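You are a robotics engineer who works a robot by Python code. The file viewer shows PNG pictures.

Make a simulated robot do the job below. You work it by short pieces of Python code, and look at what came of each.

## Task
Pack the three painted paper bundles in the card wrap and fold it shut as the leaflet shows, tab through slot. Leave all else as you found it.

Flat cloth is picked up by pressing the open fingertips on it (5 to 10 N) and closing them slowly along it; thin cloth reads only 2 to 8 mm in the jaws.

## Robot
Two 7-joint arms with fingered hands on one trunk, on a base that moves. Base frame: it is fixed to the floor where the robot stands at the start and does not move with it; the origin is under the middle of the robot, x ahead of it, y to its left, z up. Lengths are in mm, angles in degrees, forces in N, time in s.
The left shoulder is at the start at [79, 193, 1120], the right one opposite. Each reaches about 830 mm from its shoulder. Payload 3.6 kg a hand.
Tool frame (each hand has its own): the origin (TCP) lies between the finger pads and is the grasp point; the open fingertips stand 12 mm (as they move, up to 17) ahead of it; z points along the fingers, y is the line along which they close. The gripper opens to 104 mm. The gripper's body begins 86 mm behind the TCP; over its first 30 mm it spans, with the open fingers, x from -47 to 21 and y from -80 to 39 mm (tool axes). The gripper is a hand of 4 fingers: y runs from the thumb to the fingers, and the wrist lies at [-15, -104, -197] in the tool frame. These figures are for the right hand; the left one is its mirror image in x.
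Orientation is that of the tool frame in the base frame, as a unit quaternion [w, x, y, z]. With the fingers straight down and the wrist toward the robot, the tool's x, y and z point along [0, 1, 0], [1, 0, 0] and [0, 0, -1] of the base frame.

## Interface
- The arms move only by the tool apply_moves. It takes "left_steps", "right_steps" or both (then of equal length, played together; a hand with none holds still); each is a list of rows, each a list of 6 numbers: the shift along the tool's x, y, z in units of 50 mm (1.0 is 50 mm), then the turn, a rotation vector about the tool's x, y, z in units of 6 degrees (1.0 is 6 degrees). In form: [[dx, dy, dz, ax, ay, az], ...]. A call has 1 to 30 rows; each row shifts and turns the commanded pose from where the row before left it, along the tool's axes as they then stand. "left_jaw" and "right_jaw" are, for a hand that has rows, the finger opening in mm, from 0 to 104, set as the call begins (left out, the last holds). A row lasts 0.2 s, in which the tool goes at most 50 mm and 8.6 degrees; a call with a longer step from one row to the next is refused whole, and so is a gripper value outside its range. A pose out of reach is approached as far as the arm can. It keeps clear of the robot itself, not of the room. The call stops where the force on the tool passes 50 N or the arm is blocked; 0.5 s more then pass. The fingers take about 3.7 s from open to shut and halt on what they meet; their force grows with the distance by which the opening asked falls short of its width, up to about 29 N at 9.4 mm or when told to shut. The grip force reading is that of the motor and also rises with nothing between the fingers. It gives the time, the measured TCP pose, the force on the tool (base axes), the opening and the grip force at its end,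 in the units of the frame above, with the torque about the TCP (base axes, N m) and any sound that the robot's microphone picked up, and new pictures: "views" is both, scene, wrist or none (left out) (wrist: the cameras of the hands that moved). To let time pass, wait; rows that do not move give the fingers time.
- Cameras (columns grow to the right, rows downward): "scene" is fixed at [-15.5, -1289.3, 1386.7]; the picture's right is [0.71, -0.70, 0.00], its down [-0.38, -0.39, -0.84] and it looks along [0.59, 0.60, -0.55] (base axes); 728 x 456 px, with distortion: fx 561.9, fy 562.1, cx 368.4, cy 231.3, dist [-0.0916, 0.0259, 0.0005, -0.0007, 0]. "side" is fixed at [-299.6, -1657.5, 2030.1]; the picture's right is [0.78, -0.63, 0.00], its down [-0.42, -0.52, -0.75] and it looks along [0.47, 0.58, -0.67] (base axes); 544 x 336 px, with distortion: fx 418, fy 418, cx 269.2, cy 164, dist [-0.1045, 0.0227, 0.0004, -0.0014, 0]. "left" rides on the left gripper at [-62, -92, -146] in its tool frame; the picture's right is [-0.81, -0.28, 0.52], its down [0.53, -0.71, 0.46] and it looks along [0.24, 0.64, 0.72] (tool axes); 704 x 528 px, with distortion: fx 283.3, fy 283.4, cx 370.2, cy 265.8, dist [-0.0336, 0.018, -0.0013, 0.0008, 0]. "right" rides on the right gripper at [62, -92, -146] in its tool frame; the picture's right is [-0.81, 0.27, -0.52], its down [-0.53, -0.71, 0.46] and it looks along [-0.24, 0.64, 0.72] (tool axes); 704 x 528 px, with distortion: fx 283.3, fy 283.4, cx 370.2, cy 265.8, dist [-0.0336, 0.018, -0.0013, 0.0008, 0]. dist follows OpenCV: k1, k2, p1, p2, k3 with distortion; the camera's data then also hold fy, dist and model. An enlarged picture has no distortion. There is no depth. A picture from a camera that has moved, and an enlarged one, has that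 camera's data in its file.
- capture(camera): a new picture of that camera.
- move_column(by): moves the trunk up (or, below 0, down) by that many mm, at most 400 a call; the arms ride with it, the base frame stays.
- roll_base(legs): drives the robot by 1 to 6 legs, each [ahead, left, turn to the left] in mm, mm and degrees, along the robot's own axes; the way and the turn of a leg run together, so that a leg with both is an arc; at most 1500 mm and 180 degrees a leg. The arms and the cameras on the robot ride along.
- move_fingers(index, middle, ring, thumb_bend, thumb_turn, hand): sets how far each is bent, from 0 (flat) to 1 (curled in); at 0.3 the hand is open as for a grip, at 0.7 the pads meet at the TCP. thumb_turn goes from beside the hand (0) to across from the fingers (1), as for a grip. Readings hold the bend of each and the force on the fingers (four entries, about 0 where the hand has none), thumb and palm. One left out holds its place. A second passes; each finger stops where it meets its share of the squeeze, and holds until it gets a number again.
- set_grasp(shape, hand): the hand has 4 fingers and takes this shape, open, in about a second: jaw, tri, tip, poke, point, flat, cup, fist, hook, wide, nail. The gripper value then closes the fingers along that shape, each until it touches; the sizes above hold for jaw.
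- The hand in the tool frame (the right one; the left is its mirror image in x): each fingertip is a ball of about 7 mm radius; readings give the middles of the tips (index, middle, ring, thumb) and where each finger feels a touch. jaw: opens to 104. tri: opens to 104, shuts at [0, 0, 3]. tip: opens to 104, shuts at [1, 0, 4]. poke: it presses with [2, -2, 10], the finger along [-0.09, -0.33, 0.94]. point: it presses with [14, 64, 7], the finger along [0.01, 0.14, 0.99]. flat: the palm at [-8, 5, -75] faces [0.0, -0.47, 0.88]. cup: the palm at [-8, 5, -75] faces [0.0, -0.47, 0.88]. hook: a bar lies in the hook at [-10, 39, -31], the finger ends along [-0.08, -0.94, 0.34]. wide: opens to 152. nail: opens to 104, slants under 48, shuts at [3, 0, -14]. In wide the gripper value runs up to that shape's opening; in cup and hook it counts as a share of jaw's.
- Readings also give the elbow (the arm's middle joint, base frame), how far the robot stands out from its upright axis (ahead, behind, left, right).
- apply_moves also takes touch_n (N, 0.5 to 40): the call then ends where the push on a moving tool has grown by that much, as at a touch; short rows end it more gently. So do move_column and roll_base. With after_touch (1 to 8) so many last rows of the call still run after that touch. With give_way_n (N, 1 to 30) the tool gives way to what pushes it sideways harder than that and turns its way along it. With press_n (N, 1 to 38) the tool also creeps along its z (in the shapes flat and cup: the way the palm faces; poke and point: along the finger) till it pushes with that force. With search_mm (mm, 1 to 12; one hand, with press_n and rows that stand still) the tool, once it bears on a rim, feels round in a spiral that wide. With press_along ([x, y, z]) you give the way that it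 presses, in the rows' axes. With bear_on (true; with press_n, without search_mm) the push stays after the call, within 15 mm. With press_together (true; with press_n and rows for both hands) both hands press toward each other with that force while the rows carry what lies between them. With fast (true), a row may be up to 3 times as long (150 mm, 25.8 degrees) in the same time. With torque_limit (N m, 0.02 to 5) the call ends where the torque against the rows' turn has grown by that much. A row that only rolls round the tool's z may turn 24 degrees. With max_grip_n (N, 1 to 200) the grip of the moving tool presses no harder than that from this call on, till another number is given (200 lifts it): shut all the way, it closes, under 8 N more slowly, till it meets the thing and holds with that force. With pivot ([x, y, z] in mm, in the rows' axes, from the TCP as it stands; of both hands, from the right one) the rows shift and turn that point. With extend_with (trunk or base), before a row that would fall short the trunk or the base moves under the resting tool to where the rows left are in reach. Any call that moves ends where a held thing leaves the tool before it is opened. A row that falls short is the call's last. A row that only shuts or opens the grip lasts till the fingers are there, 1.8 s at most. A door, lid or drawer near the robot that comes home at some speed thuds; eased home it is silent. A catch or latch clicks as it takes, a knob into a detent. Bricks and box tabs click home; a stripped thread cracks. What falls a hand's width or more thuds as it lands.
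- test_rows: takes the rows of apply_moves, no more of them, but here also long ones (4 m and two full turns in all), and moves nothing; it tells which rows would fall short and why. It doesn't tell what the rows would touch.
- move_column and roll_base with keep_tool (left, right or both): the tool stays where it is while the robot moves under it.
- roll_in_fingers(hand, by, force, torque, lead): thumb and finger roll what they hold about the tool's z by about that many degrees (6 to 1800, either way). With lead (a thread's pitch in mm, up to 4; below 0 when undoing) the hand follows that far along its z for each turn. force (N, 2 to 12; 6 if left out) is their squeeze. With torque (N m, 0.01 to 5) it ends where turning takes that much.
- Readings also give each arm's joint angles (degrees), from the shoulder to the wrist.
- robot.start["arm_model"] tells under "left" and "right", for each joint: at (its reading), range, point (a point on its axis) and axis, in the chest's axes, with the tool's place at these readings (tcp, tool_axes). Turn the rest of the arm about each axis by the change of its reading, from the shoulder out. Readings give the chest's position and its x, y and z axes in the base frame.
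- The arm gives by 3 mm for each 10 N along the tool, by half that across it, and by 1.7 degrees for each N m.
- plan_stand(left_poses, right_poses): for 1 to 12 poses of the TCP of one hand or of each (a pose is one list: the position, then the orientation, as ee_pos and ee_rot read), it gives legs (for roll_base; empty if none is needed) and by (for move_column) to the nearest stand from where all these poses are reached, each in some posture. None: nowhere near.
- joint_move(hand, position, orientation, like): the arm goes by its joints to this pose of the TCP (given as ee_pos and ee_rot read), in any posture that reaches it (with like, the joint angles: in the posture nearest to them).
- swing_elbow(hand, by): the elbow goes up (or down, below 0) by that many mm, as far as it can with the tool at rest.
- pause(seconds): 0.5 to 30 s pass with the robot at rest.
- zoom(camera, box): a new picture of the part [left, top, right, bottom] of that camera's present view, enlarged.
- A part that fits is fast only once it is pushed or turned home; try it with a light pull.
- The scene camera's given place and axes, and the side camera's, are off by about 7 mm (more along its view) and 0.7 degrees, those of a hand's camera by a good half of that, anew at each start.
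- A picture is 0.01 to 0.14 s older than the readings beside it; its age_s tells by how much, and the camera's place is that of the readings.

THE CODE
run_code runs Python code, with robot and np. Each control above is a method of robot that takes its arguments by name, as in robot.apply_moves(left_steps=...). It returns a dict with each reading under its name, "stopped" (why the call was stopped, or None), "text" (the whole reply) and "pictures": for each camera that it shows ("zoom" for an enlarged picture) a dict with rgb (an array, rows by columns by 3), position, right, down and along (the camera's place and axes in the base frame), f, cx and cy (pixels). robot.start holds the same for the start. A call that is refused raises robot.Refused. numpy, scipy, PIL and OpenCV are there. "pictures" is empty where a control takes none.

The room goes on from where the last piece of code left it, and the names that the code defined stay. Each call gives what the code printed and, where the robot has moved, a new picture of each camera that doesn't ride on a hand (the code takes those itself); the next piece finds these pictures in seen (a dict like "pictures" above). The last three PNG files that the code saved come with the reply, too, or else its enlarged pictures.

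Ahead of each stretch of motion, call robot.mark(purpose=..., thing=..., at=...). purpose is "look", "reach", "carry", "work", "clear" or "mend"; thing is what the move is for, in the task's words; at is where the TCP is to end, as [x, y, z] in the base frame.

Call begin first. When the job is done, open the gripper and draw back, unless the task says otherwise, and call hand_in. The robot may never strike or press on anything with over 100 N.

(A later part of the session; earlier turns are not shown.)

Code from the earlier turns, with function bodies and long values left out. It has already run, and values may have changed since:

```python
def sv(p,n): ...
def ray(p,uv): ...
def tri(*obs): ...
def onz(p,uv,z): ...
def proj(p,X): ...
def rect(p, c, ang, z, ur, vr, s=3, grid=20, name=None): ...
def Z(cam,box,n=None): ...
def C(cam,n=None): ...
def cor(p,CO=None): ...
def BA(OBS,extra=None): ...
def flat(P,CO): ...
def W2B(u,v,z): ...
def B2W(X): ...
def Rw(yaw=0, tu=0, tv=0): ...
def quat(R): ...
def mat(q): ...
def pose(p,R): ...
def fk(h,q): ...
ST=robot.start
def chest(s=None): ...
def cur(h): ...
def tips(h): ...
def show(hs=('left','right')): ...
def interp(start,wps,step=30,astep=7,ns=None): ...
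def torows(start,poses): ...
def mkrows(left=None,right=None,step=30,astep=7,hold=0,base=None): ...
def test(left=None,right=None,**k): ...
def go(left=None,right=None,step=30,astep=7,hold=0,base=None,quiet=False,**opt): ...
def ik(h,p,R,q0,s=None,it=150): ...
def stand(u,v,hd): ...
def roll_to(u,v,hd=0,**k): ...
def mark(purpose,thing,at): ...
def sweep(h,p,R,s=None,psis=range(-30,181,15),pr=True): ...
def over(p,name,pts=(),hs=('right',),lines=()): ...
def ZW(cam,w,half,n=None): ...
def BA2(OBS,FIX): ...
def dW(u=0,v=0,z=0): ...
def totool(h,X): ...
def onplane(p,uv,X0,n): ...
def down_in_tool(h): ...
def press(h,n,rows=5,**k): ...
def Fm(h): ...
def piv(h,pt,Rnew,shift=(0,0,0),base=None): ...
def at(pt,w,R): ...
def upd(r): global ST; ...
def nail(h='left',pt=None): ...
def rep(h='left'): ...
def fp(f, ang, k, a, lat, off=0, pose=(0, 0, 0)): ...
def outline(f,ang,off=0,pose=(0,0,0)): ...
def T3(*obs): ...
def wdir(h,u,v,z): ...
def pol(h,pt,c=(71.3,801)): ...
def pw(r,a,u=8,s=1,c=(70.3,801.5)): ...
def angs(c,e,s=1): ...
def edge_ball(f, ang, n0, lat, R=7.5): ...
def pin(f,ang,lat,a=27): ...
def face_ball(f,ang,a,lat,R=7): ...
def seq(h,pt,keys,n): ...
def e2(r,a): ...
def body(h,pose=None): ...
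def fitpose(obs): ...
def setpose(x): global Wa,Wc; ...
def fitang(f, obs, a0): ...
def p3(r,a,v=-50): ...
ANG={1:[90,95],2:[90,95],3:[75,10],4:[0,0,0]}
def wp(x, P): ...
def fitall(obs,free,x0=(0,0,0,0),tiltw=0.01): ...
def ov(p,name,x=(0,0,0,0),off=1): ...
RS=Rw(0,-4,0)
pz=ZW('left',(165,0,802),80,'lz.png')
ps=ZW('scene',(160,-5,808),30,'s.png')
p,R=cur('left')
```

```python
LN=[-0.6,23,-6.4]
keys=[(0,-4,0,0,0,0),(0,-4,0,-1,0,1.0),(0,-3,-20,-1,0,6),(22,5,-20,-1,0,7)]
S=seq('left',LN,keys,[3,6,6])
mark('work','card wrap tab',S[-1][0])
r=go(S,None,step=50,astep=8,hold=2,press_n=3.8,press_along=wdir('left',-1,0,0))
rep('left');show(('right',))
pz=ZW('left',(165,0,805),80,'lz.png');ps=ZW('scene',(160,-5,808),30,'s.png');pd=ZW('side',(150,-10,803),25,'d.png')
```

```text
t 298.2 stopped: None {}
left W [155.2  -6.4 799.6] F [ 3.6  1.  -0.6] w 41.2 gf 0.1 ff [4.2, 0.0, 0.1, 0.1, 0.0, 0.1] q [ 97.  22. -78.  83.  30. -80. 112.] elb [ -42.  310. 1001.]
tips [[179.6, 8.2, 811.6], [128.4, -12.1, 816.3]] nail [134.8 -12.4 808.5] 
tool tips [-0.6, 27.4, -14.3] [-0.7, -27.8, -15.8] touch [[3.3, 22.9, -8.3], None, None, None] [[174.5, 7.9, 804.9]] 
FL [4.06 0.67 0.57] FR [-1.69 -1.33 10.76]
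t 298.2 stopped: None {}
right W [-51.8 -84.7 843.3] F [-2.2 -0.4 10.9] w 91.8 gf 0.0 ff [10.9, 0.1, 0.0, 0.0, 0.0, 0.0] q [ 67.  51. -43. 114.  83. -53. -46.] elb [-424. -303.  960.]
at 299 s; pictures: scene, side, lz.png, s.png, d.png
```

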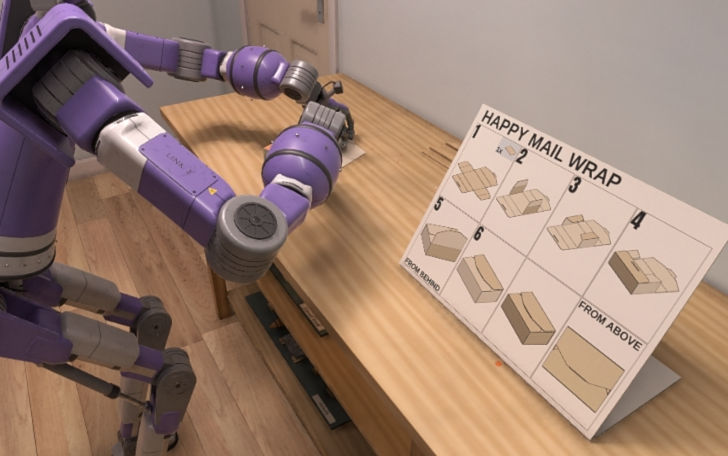

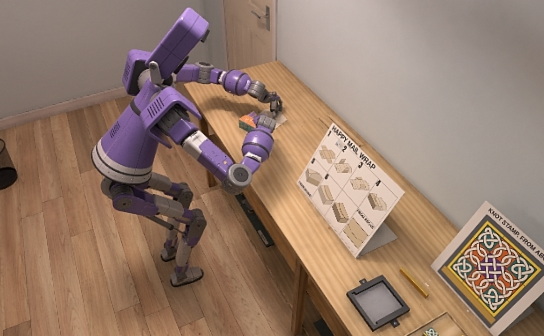

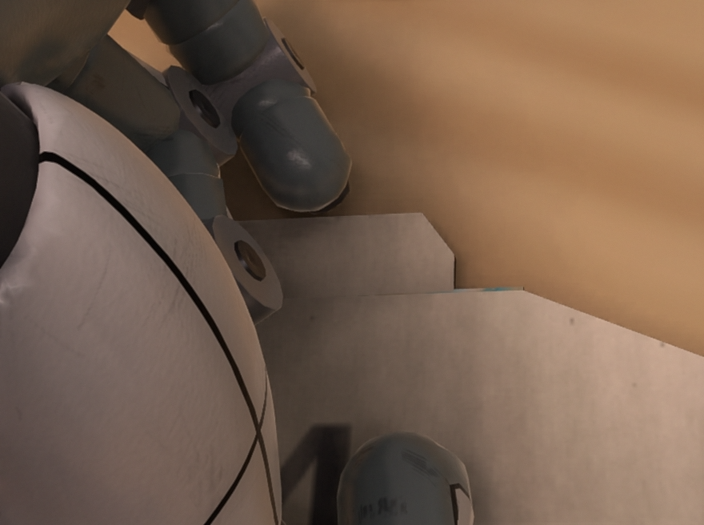

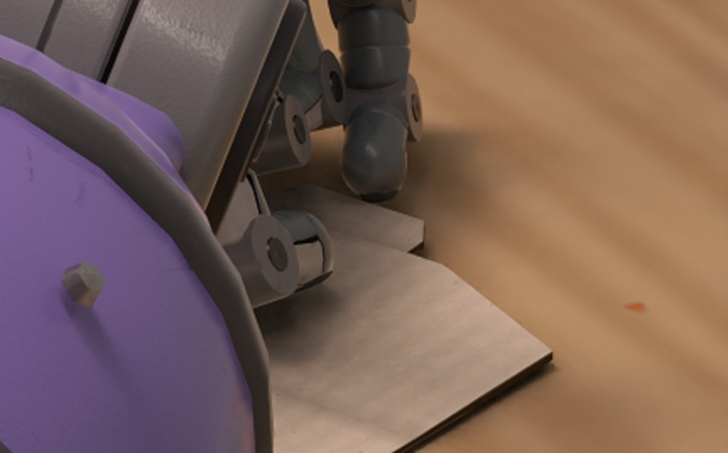

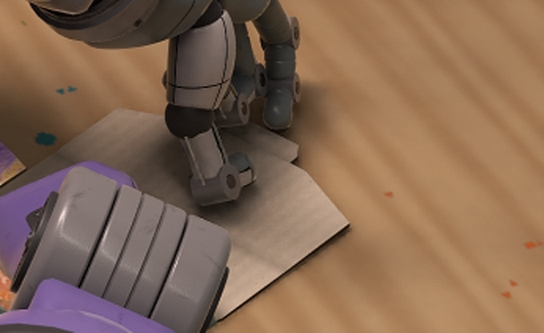

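```python
NT=[3.3,22.9,-8.3]
def thz(pose):
    p,R=pose;return min(B2W(p+R@np.array([x,-21.6,-7.9]))[2] for x in(-4.7,3.3))
for tu in (14,16,18,20): print(tu,thz(piv('left',NT,Rw(17,tu,-14),(-3,0,6))),body('left',piv('left',NT,Rw(17,tu,-14),(-3,0,6)))['wrist'])
print(thz(cur('left')))
keys=[(22,5,-20,0,0,0),(19,12,-17,-0.5,0,2),(17,18,-14,-3.5,0,6)]
S=seq('left',NT,keys,[5,8])
test(S,None,step=50,astep=8)
```

```text
14 803.7 [5.0, 20.0, 966.0]
16 802.3 [-0.0, 18.0, 960.0]
18 801.0 [-6.0, 17.0, 954.0]
20 799.6 [-10.0, 15.0, 948.0]
807.1
13 rows: every row is in reach
left fingertips at the last pose, as now bent (base frame): [[839.0, -342.0, 818.0], [798.0, -343.0, 839.0], [786.0, -329.0, 840.0], [793.0, -369.0, 807.0]]
at 302 s; pictures: scene, side
```

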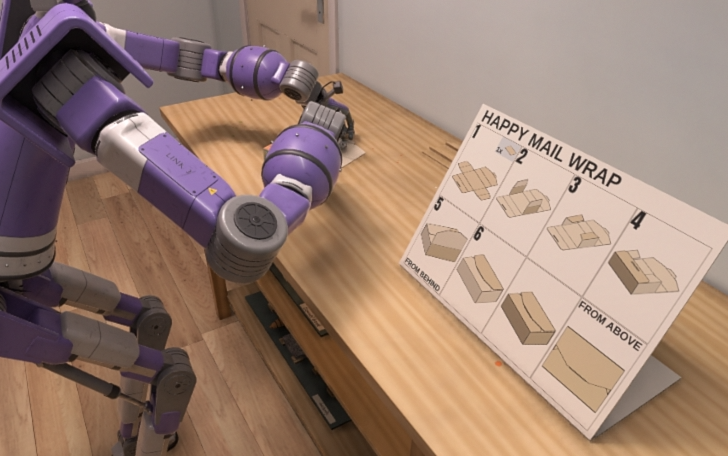

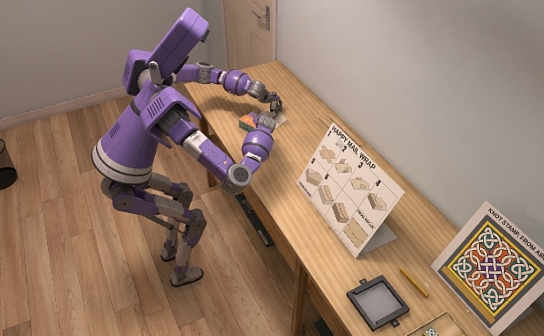

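```python
keys=[(22,5,-20,0,0,0),(21,12.5,-19,-0.5,0,2),(20,18.3,-17,-3,0,6)]
S=seq('left',NT,keys,[5,7])
mark('work','card wrap tab',S[-1][0])
r=go(S,None,step=50,astep=8,hold=0,press_n=4.2,press_along=wdir('left',-1,0,0))
rep('left');show(('right',))
pz=ZW('left',(162,0,805),80,'lz.png');ps=ZW('scene',(160,-5,808),30,'s.png');pd=ZW('side',(150,-10,803),25,'d.png')
```

```text
t 304.4 stopped: None {}
left W [145.8  -7.2 800.9] F [0.3 2.1 3.2] w 39.5 gf 0.0 ff [0.0, 0.1, 0.0, 0.0, 3.7, 0.0] q [ 95.  21. -83.  88.  13. -88. 122.] elb [-50. 304. 986.]
tips [[164.9, 7.4, 818.8], [117.4, -15.3, 810.5]] nail [125.4 -15.  804.5] 
tool tips [-0.5, 26.3, -14.3] [-1.4, -27.0, -15.4] touch [None, None, None, [2.1, -29.5, -7.5]] [[116.5, -15.6, 801.6]] 
FL [0.31 2.08 3.2 ] FR [-1.33 -0.81 11.  ]
t 304.4 stopped: None {}
right W [-52.  -85.6 844.6] F [-1.3 -0.8 11. ] w 90.8 gf 0.1 ff [10.6, 0.0, 0.0, 0.1, 0.0, 0.1] q [ 67.  51. -43. 114.  83. -53. -46.] elb [-424. -303.  960.]
at 306 s; pictures: scene, side, lz.png, s.png, d.png
```

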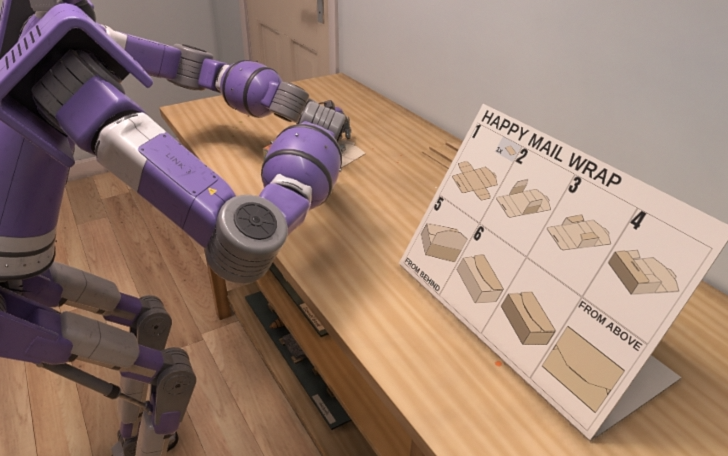

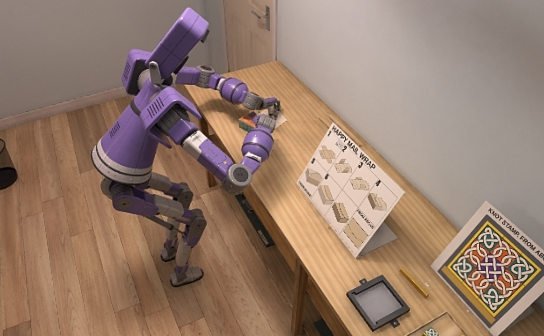

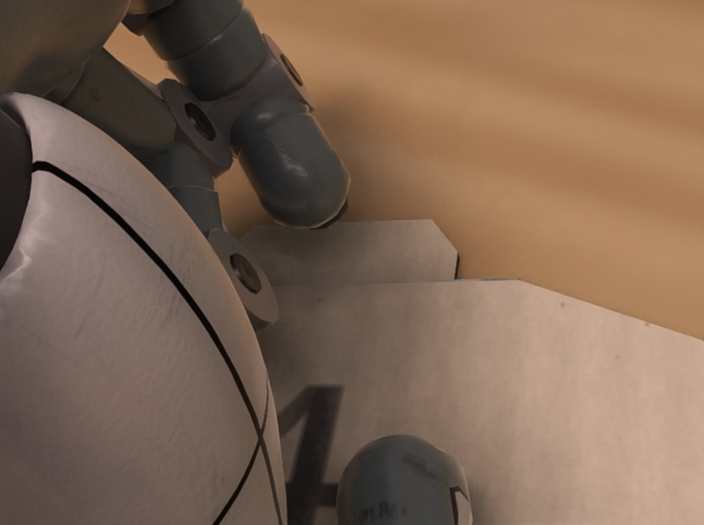

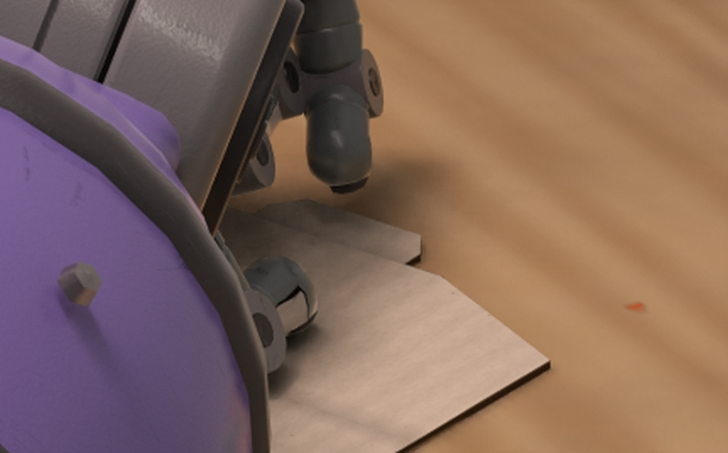

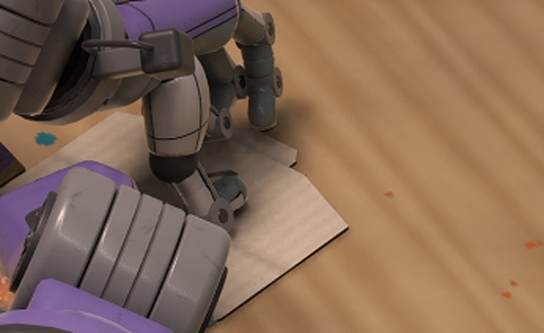

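```python
for a,b in [((432,219),(421,236)),((521,279),(441,276))]:
    print(T3((pz,a),(ps,b)))
pr=Z('right',[250,140,480,390],'r.png')
ANG[3]=[90,92];ANG[1]=[96,80];ANG[2]=[95,82]
x=fitall([(pz,(432,219),4,(2,13,-15,0)),(pz,(521,279),4,(1,63.5,-30.5,0)),(ps,(421,236),4,(2,13,-15,0)),(ps,(441,276),4,(1,63.5,-30.5,0)),(ps,(549,364),4,(1,45.3,-70.7,0)),(ps,(306,199),4,(2,13,15,0)),(pd,(349,228),4,(1,45.3,-70.7,0))],[],tiltw=5)
ov(pr,'r.png',x);ov(ps,'s.png',x);pd2=ZW('side',(50,0,820),55);ov(pd2,'d.png',x)
```

```text
(array([172.5,  -9.9, 802.4]), [0.4, 0.4])
(array([159.8, -25.4, 802.6]), [0.5, 0.5])
pose [-1.1  1.3  1.4 -0. ] {1: [96, 80], 2: [95, 82], 3: [90, 92], 4: [0, 0, 0]} 
res [-0.3  0.3 -0.1  0.3  0.3  0.1  0.5  0.2  0.2 -0.4  0.4  0.1 -0.2 -0.4 -0.1]
at 308 s; pictures: r.png, s.png, d.png
```

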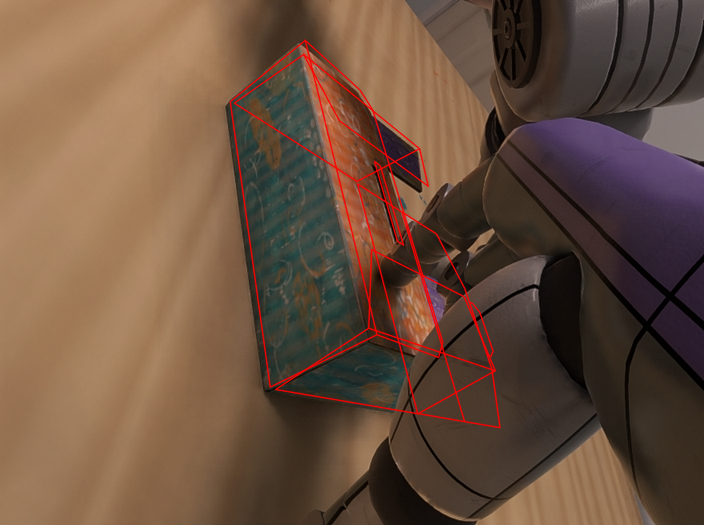

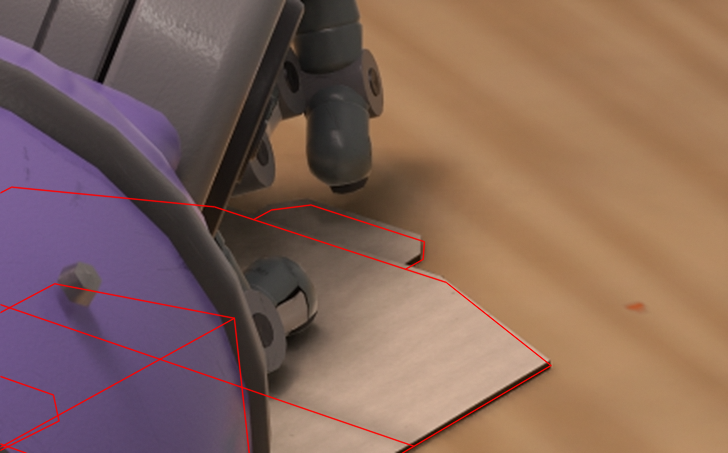

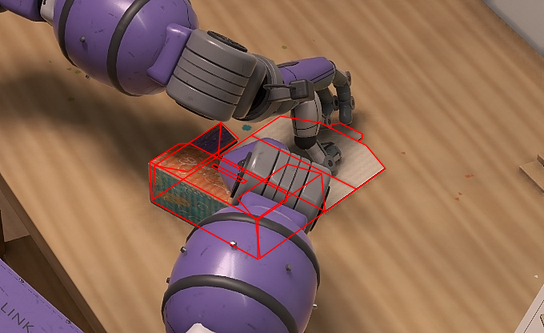

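```python
setpose(x)
RS=Rw(-15,-3,1)
Lp=[piv('left',LN,Rw(12,10,-12),(5,-2,2)),at(LN,(180,-4,808),Rw(-8,0,-2)),at(LN,(181,-4,802.5),RS)]
mark('mend','card wrap tab',Lp[-1][0])
r=go(Lp,None,step=8,astep=6,quiet=True)
press('left',2,rows=5);rep('left')
p,R=cur('left')
r=go([(p+dW(-12,0,0),R)],None,step=1.5,hold=2,touch_n=3.5)
rep('left');show(('right',))
pz=ZW('left',(165,0,802),80,'lz.png');ps=ZW('scene',(160,-5,808),30,'s.png');pd=ZW('side',(150,-10,803),25,'d.png')
```

```text
t 312.4 stopped: None {}
left W [158.5   1.4 794.1] F [ 0.4 -0.7  2. ] w 38.8 gf 0.0 ff [2.5, 0.1, 0.0, 0.0, 0.0, 0.0] q [104.  23. -85.  77.  43. -70.  68.] elb [ -23.  309. 1032.]
mean [ 0.41 -0.55  1.45]
tips [[184.2, -7.2, 806.4], [132.8, 6.2, 810.3]] nail [138.4   4.8 802.1] 
tool tips [-1.6, 26.4, -13.7] [-1.8, -26.9, -14.9] touch [[-4.9, 22.8, -8.2], None, None, None] [[179.6, -9.4, 801.1]] 
FL [ 0.41 -0.55  1.45] FR [-0.58 -0.59 10.92]
t 314.7 stopped: stopped in row 9 (left hand): the force on the tool changed by as much as was asked; the commanded pose now lies on the row's line, as far along as the tool got {}
left W [150.    2.3 795.7] F [ 2.4 -1.4  1. ] w 40.5 gf 0.1 ff [3.6, 0.0, 0.0, 0.1, 0.0, 0.0] q [104.  24. -84.  79.  42. -72.  70.] elb [ -24.  312. 1030.]
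tips [[178.1, -5.6, 807.1], [124.2, 7.1, 811.9]] nail [129.9   5.7 803.7] 
tool tips [-0.5, 28.6, -12.8] [-1.8, -26.9, -14.9] touch [[-4.7, 23.6, -5.8], None, None, None] [[171.9, -8.2, 800.3]] 
FL [ 2.39 -1.43  1.  ] FR [-2.47 -0.18 11.8 ]
t 314.7 stopped: stopped in row 9 (left hand): the force on the tool changed by as much as was asked; the commanded pose now lies on the row's line, as far along as the tool got {}
right W [-52.6 -85.5 844.3] F [-2.5 -0.2 11.8] w 91.3 gf 0.0 ff [11.6, 0.0, 0.0, 0.0, 0.0, 0.0] q [ 67.  51. -43. 114.  83. -53. -47.] elb [-428. -293.  958.]
at 316 s; pictures: scene, side, lz.png, s.png, d.png
```

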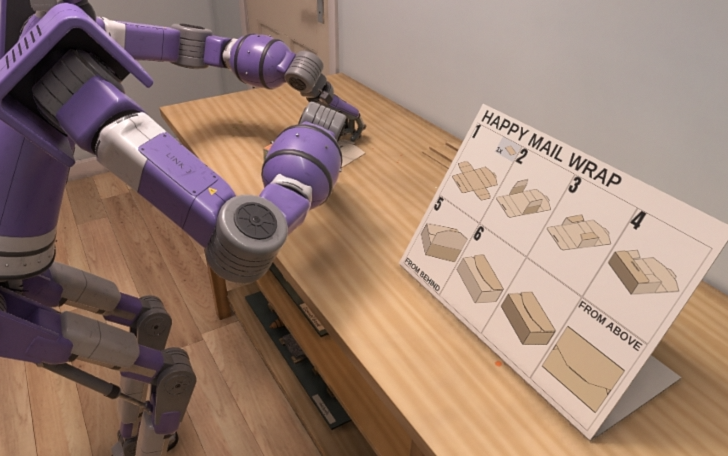

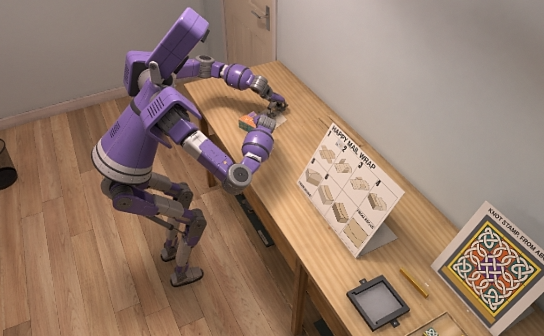

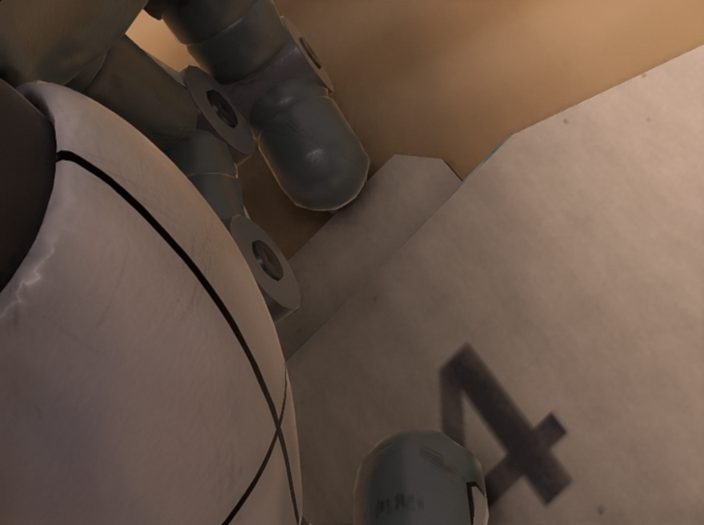

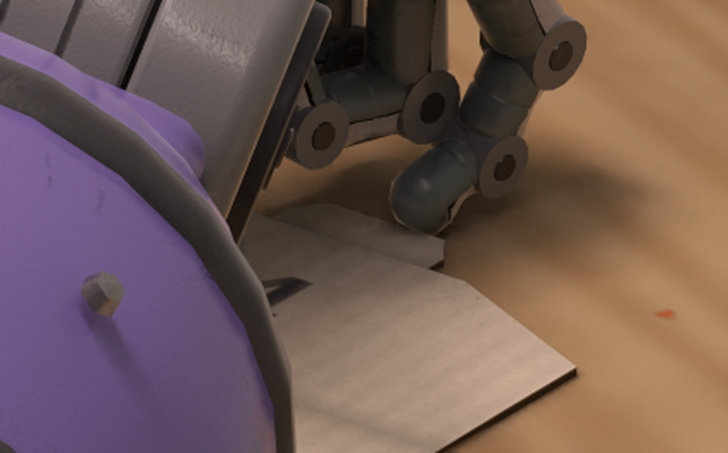

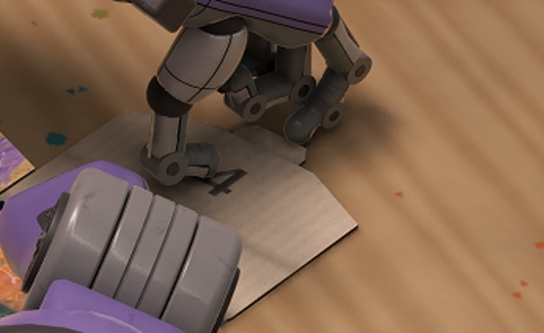

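```python
NC=[-4.5,23.8,-7];LB=[-0.5,28.4,-13]
keys=[(-15,-3,1,0,0,0),(-15,-3,1,-1,0,0.2),(-15,-6,-8,-1,0,5),(-13,-20,-22,-1.3,0,10)]
S=seq('left',NC,keys,[2,3,4])
b=S[-1]
for s in np.linspace(0,1,6)[1:]:
    S.append(piv('left',LB,Rw(-13+29*s,-20,-22),(-0.6*s,3*s,2*s),base=b))
mark('work','card wrap flap 4',S[-1][0])
r=go(S,None,step=50,astep=8,hold=1,press_n=4,press_along=wdir('left',-1,0,0))
rep('left');show(('right',))
pz=ZW('left',(165,0,808),80,'lz.png');ps=ZW('scene',(160,-5,812),30,'s.png');pd=ZW('side',(150,-10,808),25,'d.png')
```

```text
t 319.4 stopped: None {}
left W [150.3  -8.7 817. ] F [ 0.3 -0.7  0.5] w 37.6 gf 0.1 ff [1.6, 0.1, 0.0, 0.1, 0.1, 0.0] q [102.  23. -73.  69.  60. -74.  84.] elb [ -24.  310. 1029.]
tips [[179.0, -2.6, 818.9], [131.6, -8.6, 841.4]] nail [134.5 -10.6 832. ] 
tool tips [-2.2, 25.9, -13.6] [-1.8, -26.9, -14.9] touch [[-0.7, 21.2, -8.8], None, None, None] [[172.7, -3.5, 816.2]] 
FL [ 0.29 -0.66  0.5 ] FR [-2.69 -0.85 11.6 ]
t 319.4 stopped: None {}
right W [-52.9 -85.3 844.5] F [-2.7 -0.9 11.6] w 91.8 gf 0.1 ff [11.6, 0.1, 0.1, 0.0, 0.1, 0.1] q [ 67.  51. -43. 114.  83. -53. -47.] elb [-428. -293.  958.]
at 321 s; pictures: scene, side, lz.png, s.png, d.png
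```

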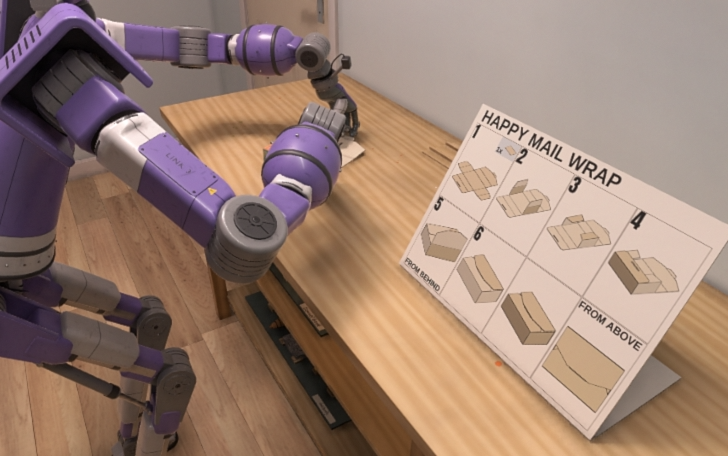

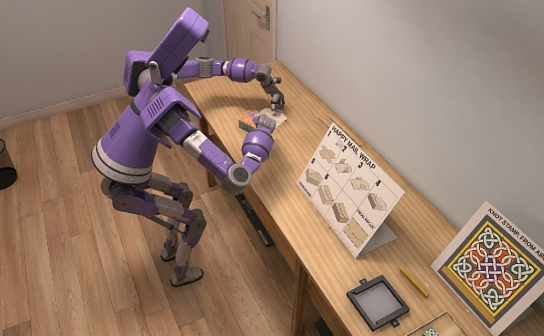

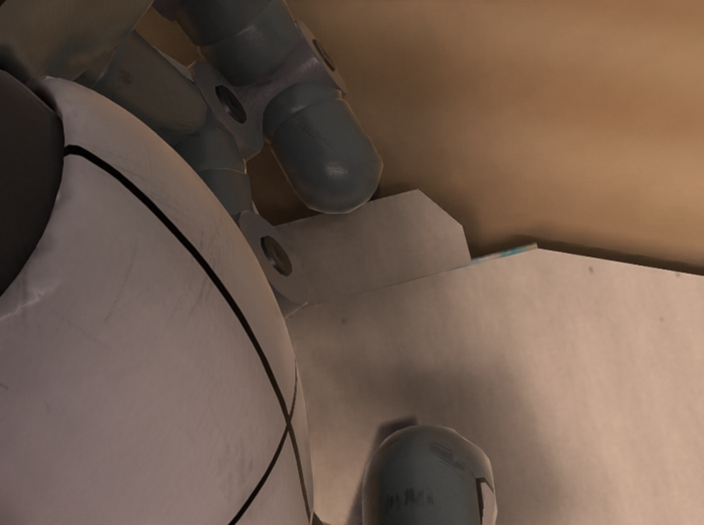

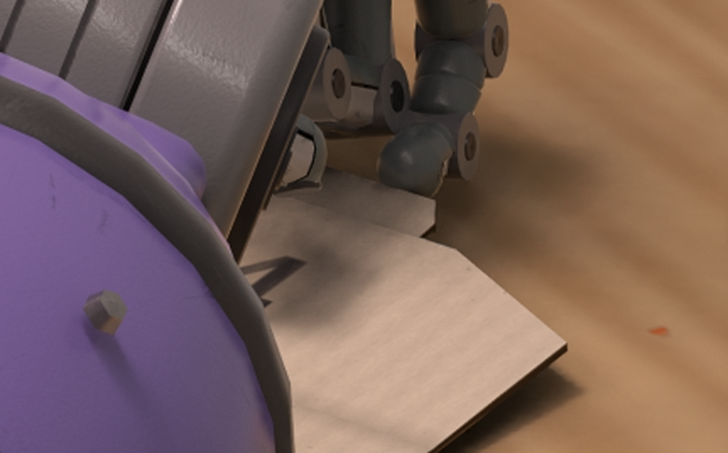

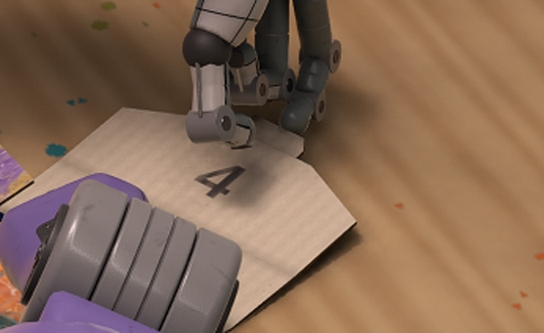

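```python
EP=[-0.7,21.2,-8.8]
def p4(r,a,v=0): return (49.5+r*np.cos(np.radians(a)),v,801.5+r*np.sin(np.radians(a)))
S=[at(EP,p4(122.3,7,-3.5),Rw(16,-20,-22))]*2
for a in np.linspace(9,50,16):
    s=(a-9)/41
    S.append(at(EP,p4(122-1.2*s,a,-3.5),Rw(16,-20+14*s,-22)))
mark('work','card wrap flap 4',S[-1][0])
r=go(S,None,step=50,astep=8,hold=1,press_n=4,press_along=wdir('left',-1,0,-0.4))
rep('left');show(('right',))
ANG[4]=[43,12,3]
pz=C('left');ps=ZW('scene',(110,-5,860),55,'s.png');pd=ZW('side',(90,-10,850),40,'d.png')
ov(pz,'l.png');ov(ps,'s.png');ov(pd,'d.png')
```

```text
t 325.1 stopped: None {}
left W [105.8 -12.2 889.2] F [2.8 1.2 0.4] w 37.9 gf 0.1 ff [2.4, 0.0, 0.0, 0.0, 0.0, 0.0] q [105.  28. -73.  96.  48. -87. 106.] elb [ -15.  339. 1045.]
tips [[133.1, -2.1, 897.5], [82.2, -14.0, 908.9]] nail [ 87.2 -15.6 900.4] 
tool tips [-1.1, 26.6, -14.4] [-1.8, -26.9, -14.9] touch [[2.0, 21.6, -8.5], None, None, None] [[126.8, -2.6, 892.0]] 
FL [2.75 1.25 0.4 ] FR [-2.24 -1.23 11.3 ]
t 325.1 stopped: None {}
right W [-53.  -85.3 844.5] F [-2.2 -1.2 11.3] w 91.9 gf 0.1 ff [11.6, 0.0, 0.1, 0.0, 0.1, 0.0] q [ 67.  51. -43. 114.  83. -53. -47.] elb [-428. -293.  958.]
at 326 s; pictures: scene, side, l.png, s.png, d.png
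```

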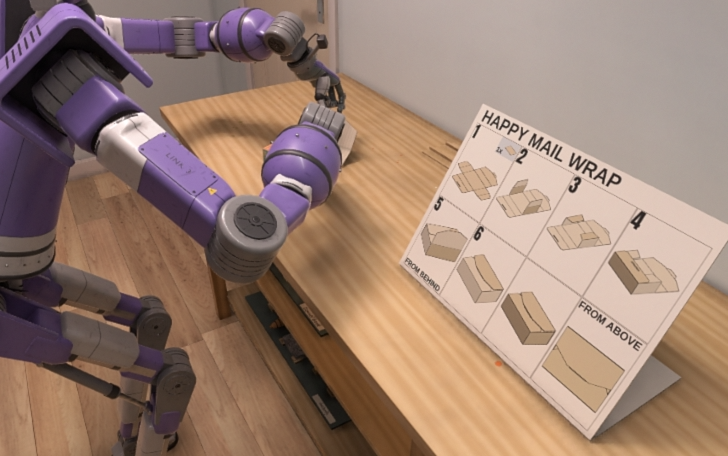

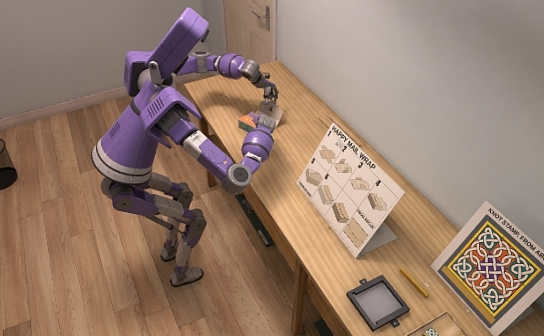

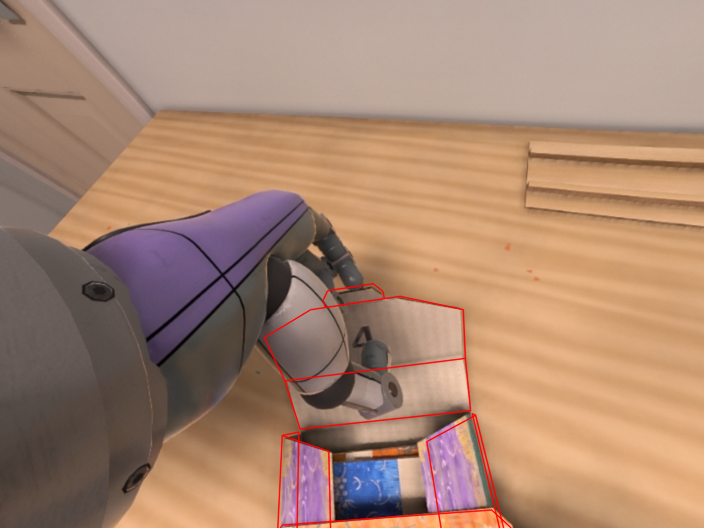

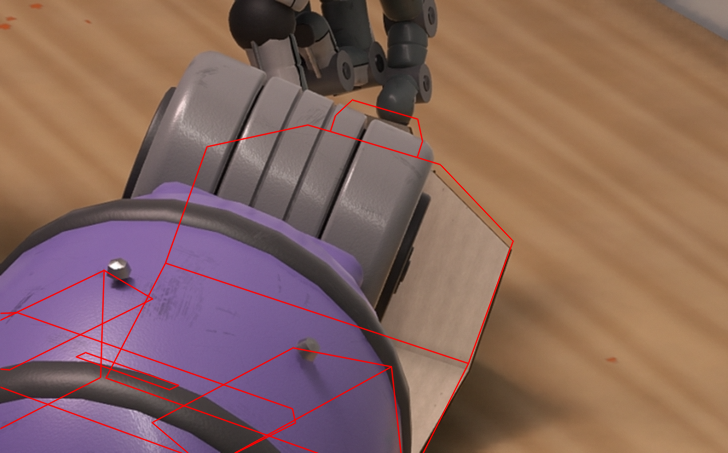

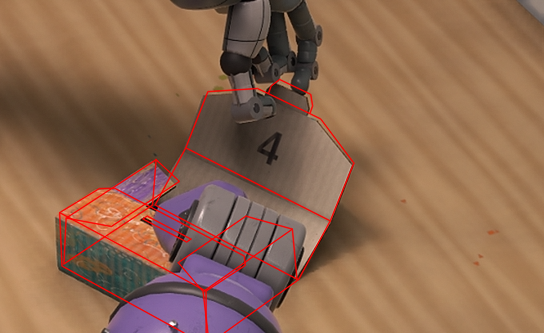

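```python
pz=Z('left',[320,250,490,430],'lz.png');ps=ZW('scene',(120,-25,880),22,'s.png');pd=ZW('side',(115,-15,878),20,'d.png')
```

```text
at 329 s; pictures: lz.png, s.png, d.png
```

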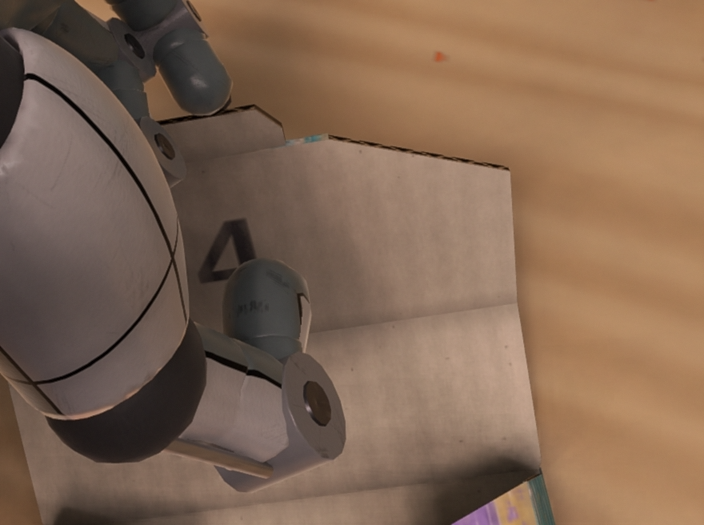

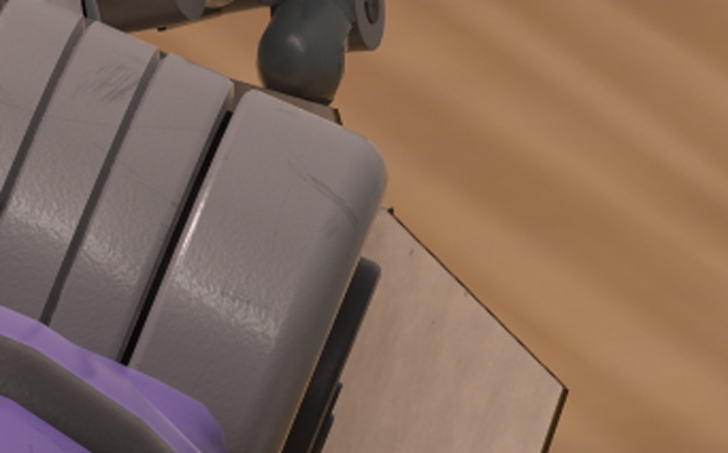

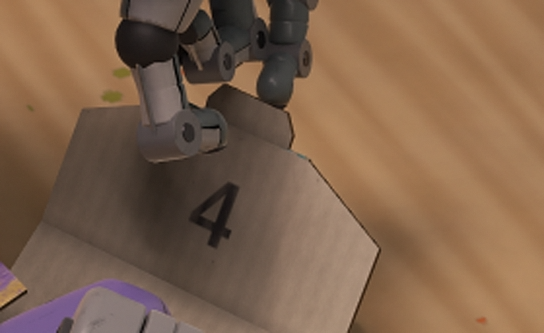

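```python
obs=[(pz,(510,171),4,(1,45.3,-70.7,0)),(pz,(329,139),4,(1,63.5,-30.5,0)),(pz,(252,109),4,(2,13,-15,0)),(pz,(517,303),4,(1,0,-70.7,0)),(pz,(540,468),4,(0,0,-70.7,0)),(pz,(285,145),4,(2,0,-20,0)),
(ps,(564,391),4,(1,45.3,-70.7,0)),(ps,(390,213),4,(1,63.5,-30.5,0)),(ps,(334,110),4,(2,13,-15,0)),
(pd,(379,251),4,(1,45.3,-70.7,0)),(pd,(310,160),4,(1,63.5,-30.5,0)),(pd,(288,112),4,(2,13,-15,0)),(pd,(223,86),4,(2,13,15,0)),(pd,(81,109),4,(1,45.3,70.7,0)),(pd,(42,221),4,(1,0,70.7,0))]
x=fitall(obs,[(4,0),(4,1),(4,2)],tiltw=2)
print(T3((pz,(252,109)),(ps,(334,110)),(pd,(288,112))),T3((pz,(329,139)),(ps,(390,213)),(pd,(310,160))))
```

```text
pose [-1.8 -1.2  1.4 -0. ] {1: [96, 80], 2: [95, 82], 3: [90, 92], 4: [35.0, 23.0, 7.0]} 
res [-0.5 -0.  -0.   0.1  0.   0.1 -0.4 -0.   0.7  0.6 -0.2  0.5  0.2 -0.5  0.2 -0.3 -0.1 -0.5  0.4 -0.5  0.3  0.1  0.1 -0.   0.3 -0.6  0.5  0.   0.4  0.3 -0. ]
(array([127.5, -12.7, 893.6]), [0.2, 0.4, 0.5]) (array([121.8, -28.3, 882.5]), [0.4, 0.5, 0.5])
at 329 s; pictures: none, as the robot has not moved
```

```python
r=upd(robot.pause(seconds=0.8));print(r['text'][:1500]);rep('left')
pr=Z('right',[250,110,520,390],'r.png');ov(pr,'r.png',x);pd2=ZW('side',(50,0,830),50);ov(pd2,'d.png',x)
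```

```text
time_s: 331.7
left_ee_pos: [774.6, -366.1, 889.2]
left_ee_rot: [0.087, 0.53, 0.824, -0.179]
left_contact_force: [1.0, 1.8, 1.7]
left_mean force: [1.61, 0.3, 0.89]
left_ft_torque: [0.0, -0.01, 0.01]
left_grip_width: 38.4
left_grasp_force: 0.0
left_shape: nail
left_bend: [0.65, 0.93, 0.95, 0.44, 1.0]
left_finger forces: [2.3, 0.0, 0.0, 0.0, 0.1, 0.0]
left_fingertips: [[-1.1, 26.6, -14.4], [8.6, -4.7, -46.3], [24.9, -7.7, -55.1], [-1.8, -26.9, -14.9]]
left_touch: [[2.2, 21.7, -8.9], -, -, -]
left_joint angles: [105.0, 28.0, -73.4, 95.7, 47.7, -87.3, 106.1]
left_elbow: [595.8, -40.9, 1044.6]
right_ee_pos: [630.9, -465.2, 844.3]
right_ee_rot: [0.159, 0.172, 0.967, 0.098]
right_contact_force: [-1.4, 0.2, 10.9]
right_mean force: [-1.85, -0.35, 11.44]
right_still pressing with: 11
right_ft_torque: [0.59, -0.19, 0.07]
right_grip_width: 91.2
right_grasp_force: 0.2
right_shape: nail
right_bend: [0.35, 0.93, 0.95, 0.34, 0.97]
right_finger forces: [11.3, 0.0, 0.1, 0.0, 0.0, 0.1]
right_fingertips: [[-0.4, 52.8, 3.4], [-8.6, -3.9, -47.1], [-24.8, -6.7, -54.6], [0.2, -59.1, 1.3]]
right_touch: [[3.7, 55.5, 9.8], -, -, -]
right_joint angles: [67.1, 50.8, -43.0, 114.4, 83.0, -52.6, -46.6]
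right_elbow: [296.5, -733.9, 958.4]
trunk travel left (down, up): [-352.0, 185.0]
robot x, y, heading: [174.8, -275.7, -12.8]
stands out: [664.0, 273.0, 385.0, 500.0]
chest position: [234.1, -286.5, 1130.0]
chest axes: [[0.8323, -0.1855, -0.5224], [0.2176, 0.976, 0.0], [0.5099, -0.1136, 0.8527]]
tips [[133.1, -2.1, 897.4], [82.2, -14.0, 909.0]] nail [ 87.3 -15.6 900.4] 
tool tips [-1.1, 26.6, -14.4] [-1.8, -26.9, -14.9] touch [[2.2, 21.7, -8.9], None, None, None] [[126.9, -2.3, 892.3]] 
FL [1.64 0.02 0.89] FR [-1.88 -0.03 11.44]
at 333 s; pictures: scene, side, r.png, d.png
```

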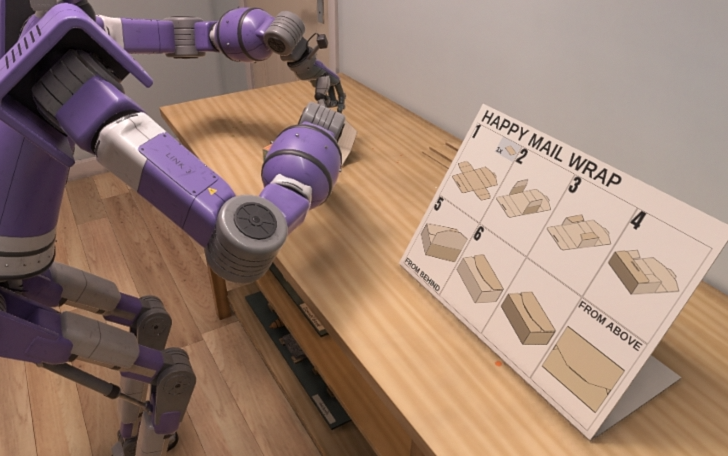

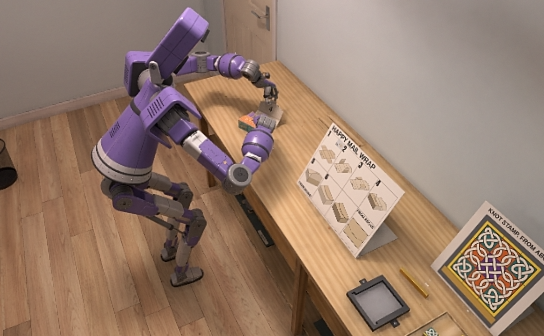

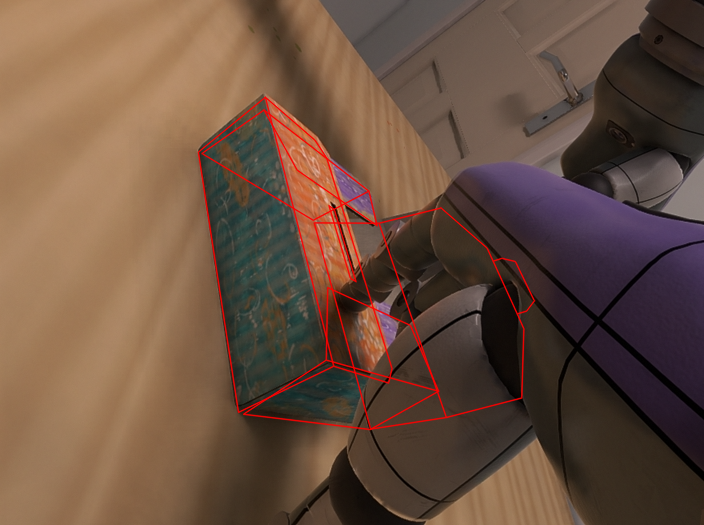

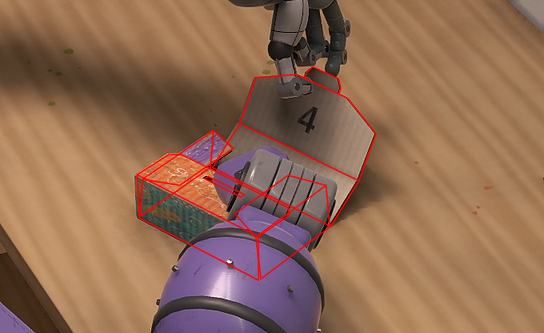

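```python
setpose(x)
print([ (j['range']) for j in robot.start['arm_model']['left']['joints']] if 'joints' in robot.start['arm_model']['left'] else robot.start['arm_model']['left'])
p,R=cur('left');w=B2W(p+R@np.array(EP));r0=np.hypot(w[0]-49.5,w[2]-801.5);a0=np.degrees(np.arctan2(w[2]-801.5,w[0]-49.5));print(w,r0,a0)
S=[]
for s in np.linspace(0,1,11)[1:]:
    S.append(at(EP,p4(r0+(125.5-r0)*s,a0+(12-a0)*s,w[1]*(1-s)-3*s),Rw(15-11*s,-6-2*s,-22+14*s)))
S.append(at(EP,p4(129,9.5,-3),Rw(4,-8,-7)))
mark('work','card wrap flap 4',S[-1][0])
r=go(S,None,step=50,astep=8,hold=1)
rep('left');show(('right',))
ANG[4]=[8,2,0]
pz=ZW('left',(150,-15,818),95,'lz.png');ps=ZW('scene',(150,-15,820),33,'s.png');pd=ZW('side',(140,-10,815),27,'d.png')
```

```text
{'at': [109.93, 4.15, -66.74, 107.38, 44.06, -115.17, 81.91], 'range': [[-66.0, 170.0], [-23.0, 147.0], [-147.0, 147.0], [2.0, 144.0], [-164.0, 164.0], [-115.0, 115.0], [-172.0, 172.0]], 'point': [[20.0, 124.6, 0.0], [20.0, 192.6, 0.0], [107.8, 199.4, 31.8], [310.4, 188.5, 117.6], [303.7, 99.9, 155.8], [235.4, -75.6, 209.5], [286.6, -75.6, 189.3]], 'axis': [[0.0, -1.0, 0.0], [-0.3409, 0.0, 0.9401], [-0.9376, -0.0724, -0.34], [0.3401, -0.3939, -0.8539], [0.3489, 0.8961, -0.2743], [-0.3628, -0.1407, -0.9212], [-0.9304, -0.0001, 0.3665]], 'slides': [False, False, False, False, False, False, False], 'tcp': [427.5, -90.6, 95.9], 'tool_axes': [[-0.0001, 1.0, -0.0001], [0.8526, 0.0001, 0.5225], [0.5225, 0.0, -0.8526]]}
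[128.9  -7.  893.2] 121.29818630136235 49.1117933605619
t 335.9 stopped: None {}
left W [156.   -3.2 818.5] F [-0.1 -0.3  0.3] w 37.9 gf 0.1 ff [0.0, 0.1, 0.0, 0.0, 0.0, 0.1] q [104.  22. -80.  76.  46. -80.  85.] elb [ -15.  304. 1034.]
tips [[184.3, -1.0, 829.0], [131.6, -4.7, 837.2]] nail [136.6  -5.3 828.6] 
tool tips [-1.1, 26.6, -14.4] [-1.8, -26.9, -14.9] touch [] [] 
FL [-0.06 -0.29  0.3 ] FR [-1.27  0.25 12.2 ]
t 335.9 stopped: None {}
right W [-52.9 -82.9 844.3] F [-1.3  0.3 12.2] w 91.2 gf 0.1 ff [11.3, 0.0, 0.1, 0.0, 0.0, 0.0] q [ 67.  51. -43. 114.  83. -53. -46.] elb [-434. -281.  958.]
at 337 s; pictures: scene, side, lz.png, s.png, d.png
```

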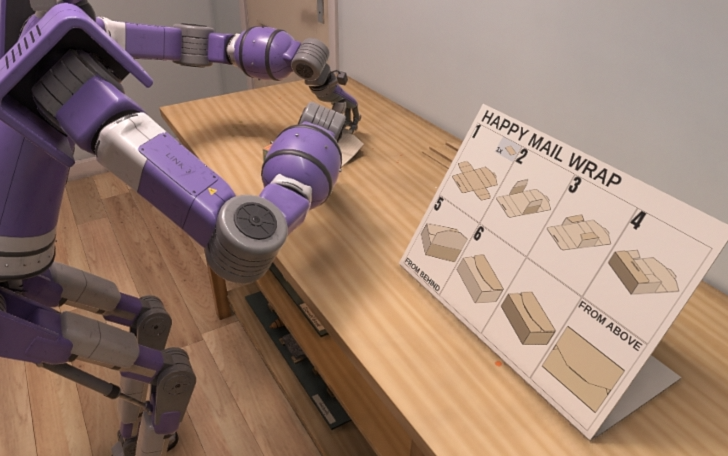

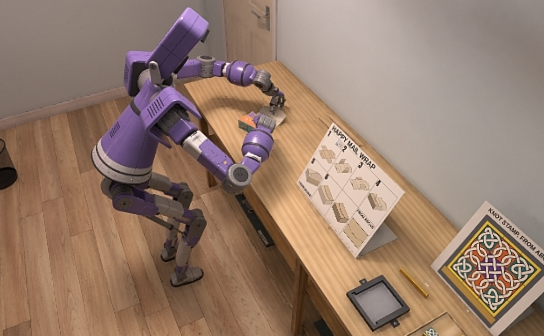

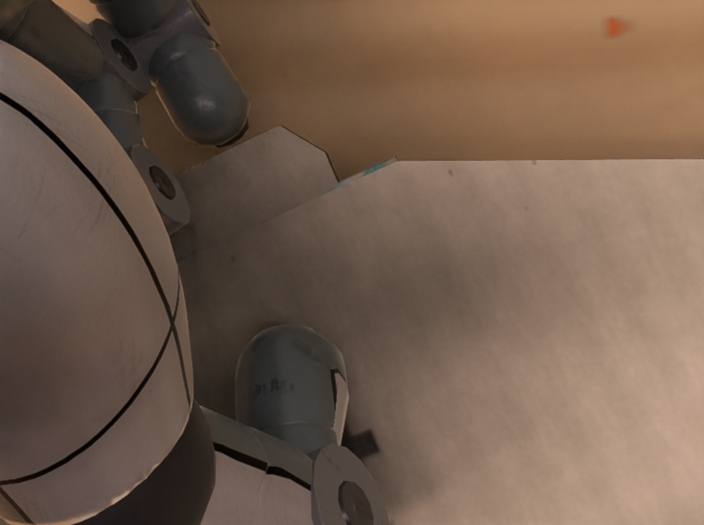

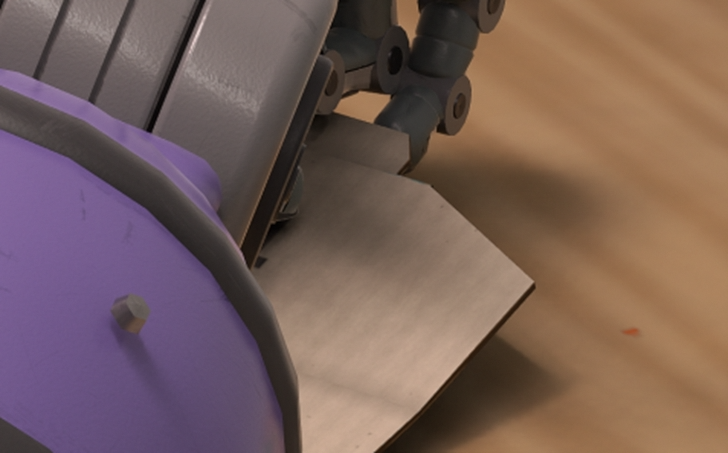

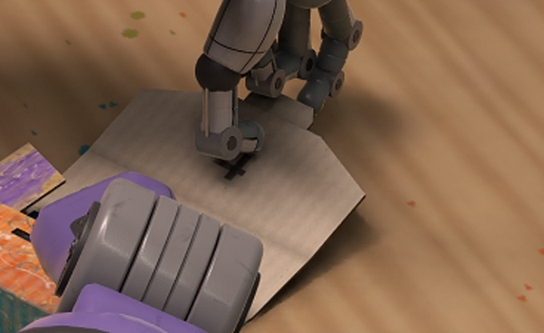

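```python
obs=[(pz,(398,160),4,(1,63.5,-30.5,0)),(pz,(280,126),4,(2,13,-15,0)),(pz,(338,181),4,(2,0,-20,0)),
(ps,(533,284),4,(1,45.3,-70.7,0)),(ps,(430,185),4,(1,63.5,-30.5,0)),(ps,(408,134),4,(2,13,-15,0)),(ps,(414,415),4,(1,0,-70.7,0)),(ps,(333,113),4,(2,13,15,0)),
(pd,(365,194),4,(1,45.3,-70.7,0)),(pd,(143,88),4,(1,45.3,70.7,0)),(pd,(313,108),4,(2,13,-15,0))]
x=fitall(obs,[(4,0),(4,1),(4,2)],tiltw=2)
print(T3((pz,(280,126)),(ps,(408,134))),T3((pz,(398,160)),(ps,(430,185))))
print('edge',wp(x,fp(4,ANG[4],2,13,0,0.8)))
over(pz,'lz.png',hs=('left',));over(ps,'s.png',hs=('left',))
```

```text
pose [ 0.   2.4 -1.   0. ] {1: [96, 80], 2: [95, 82], 3: [90, 92], 4: [12.0, 8.0, -8.0]} 
res [ 0.1 -0.  -0.2 -0.2 -0.2  0.9  0.  -0.2  0.4 -0.   0.5  0.5  0.2 -0.1 -2.9 -0.8 -0.1  0.2  0.6 -0.1  0.5  0.5  0. ]
(array([167.4, -15.9, 837.2]), [0.3, 0.3]) (array([155.6, -30.5, 832.9]), [0.3, 0.3])
edge [169.38216343  -0.62825858 834.74176725]
at 337 s; pictures: lz.png, s.png
```

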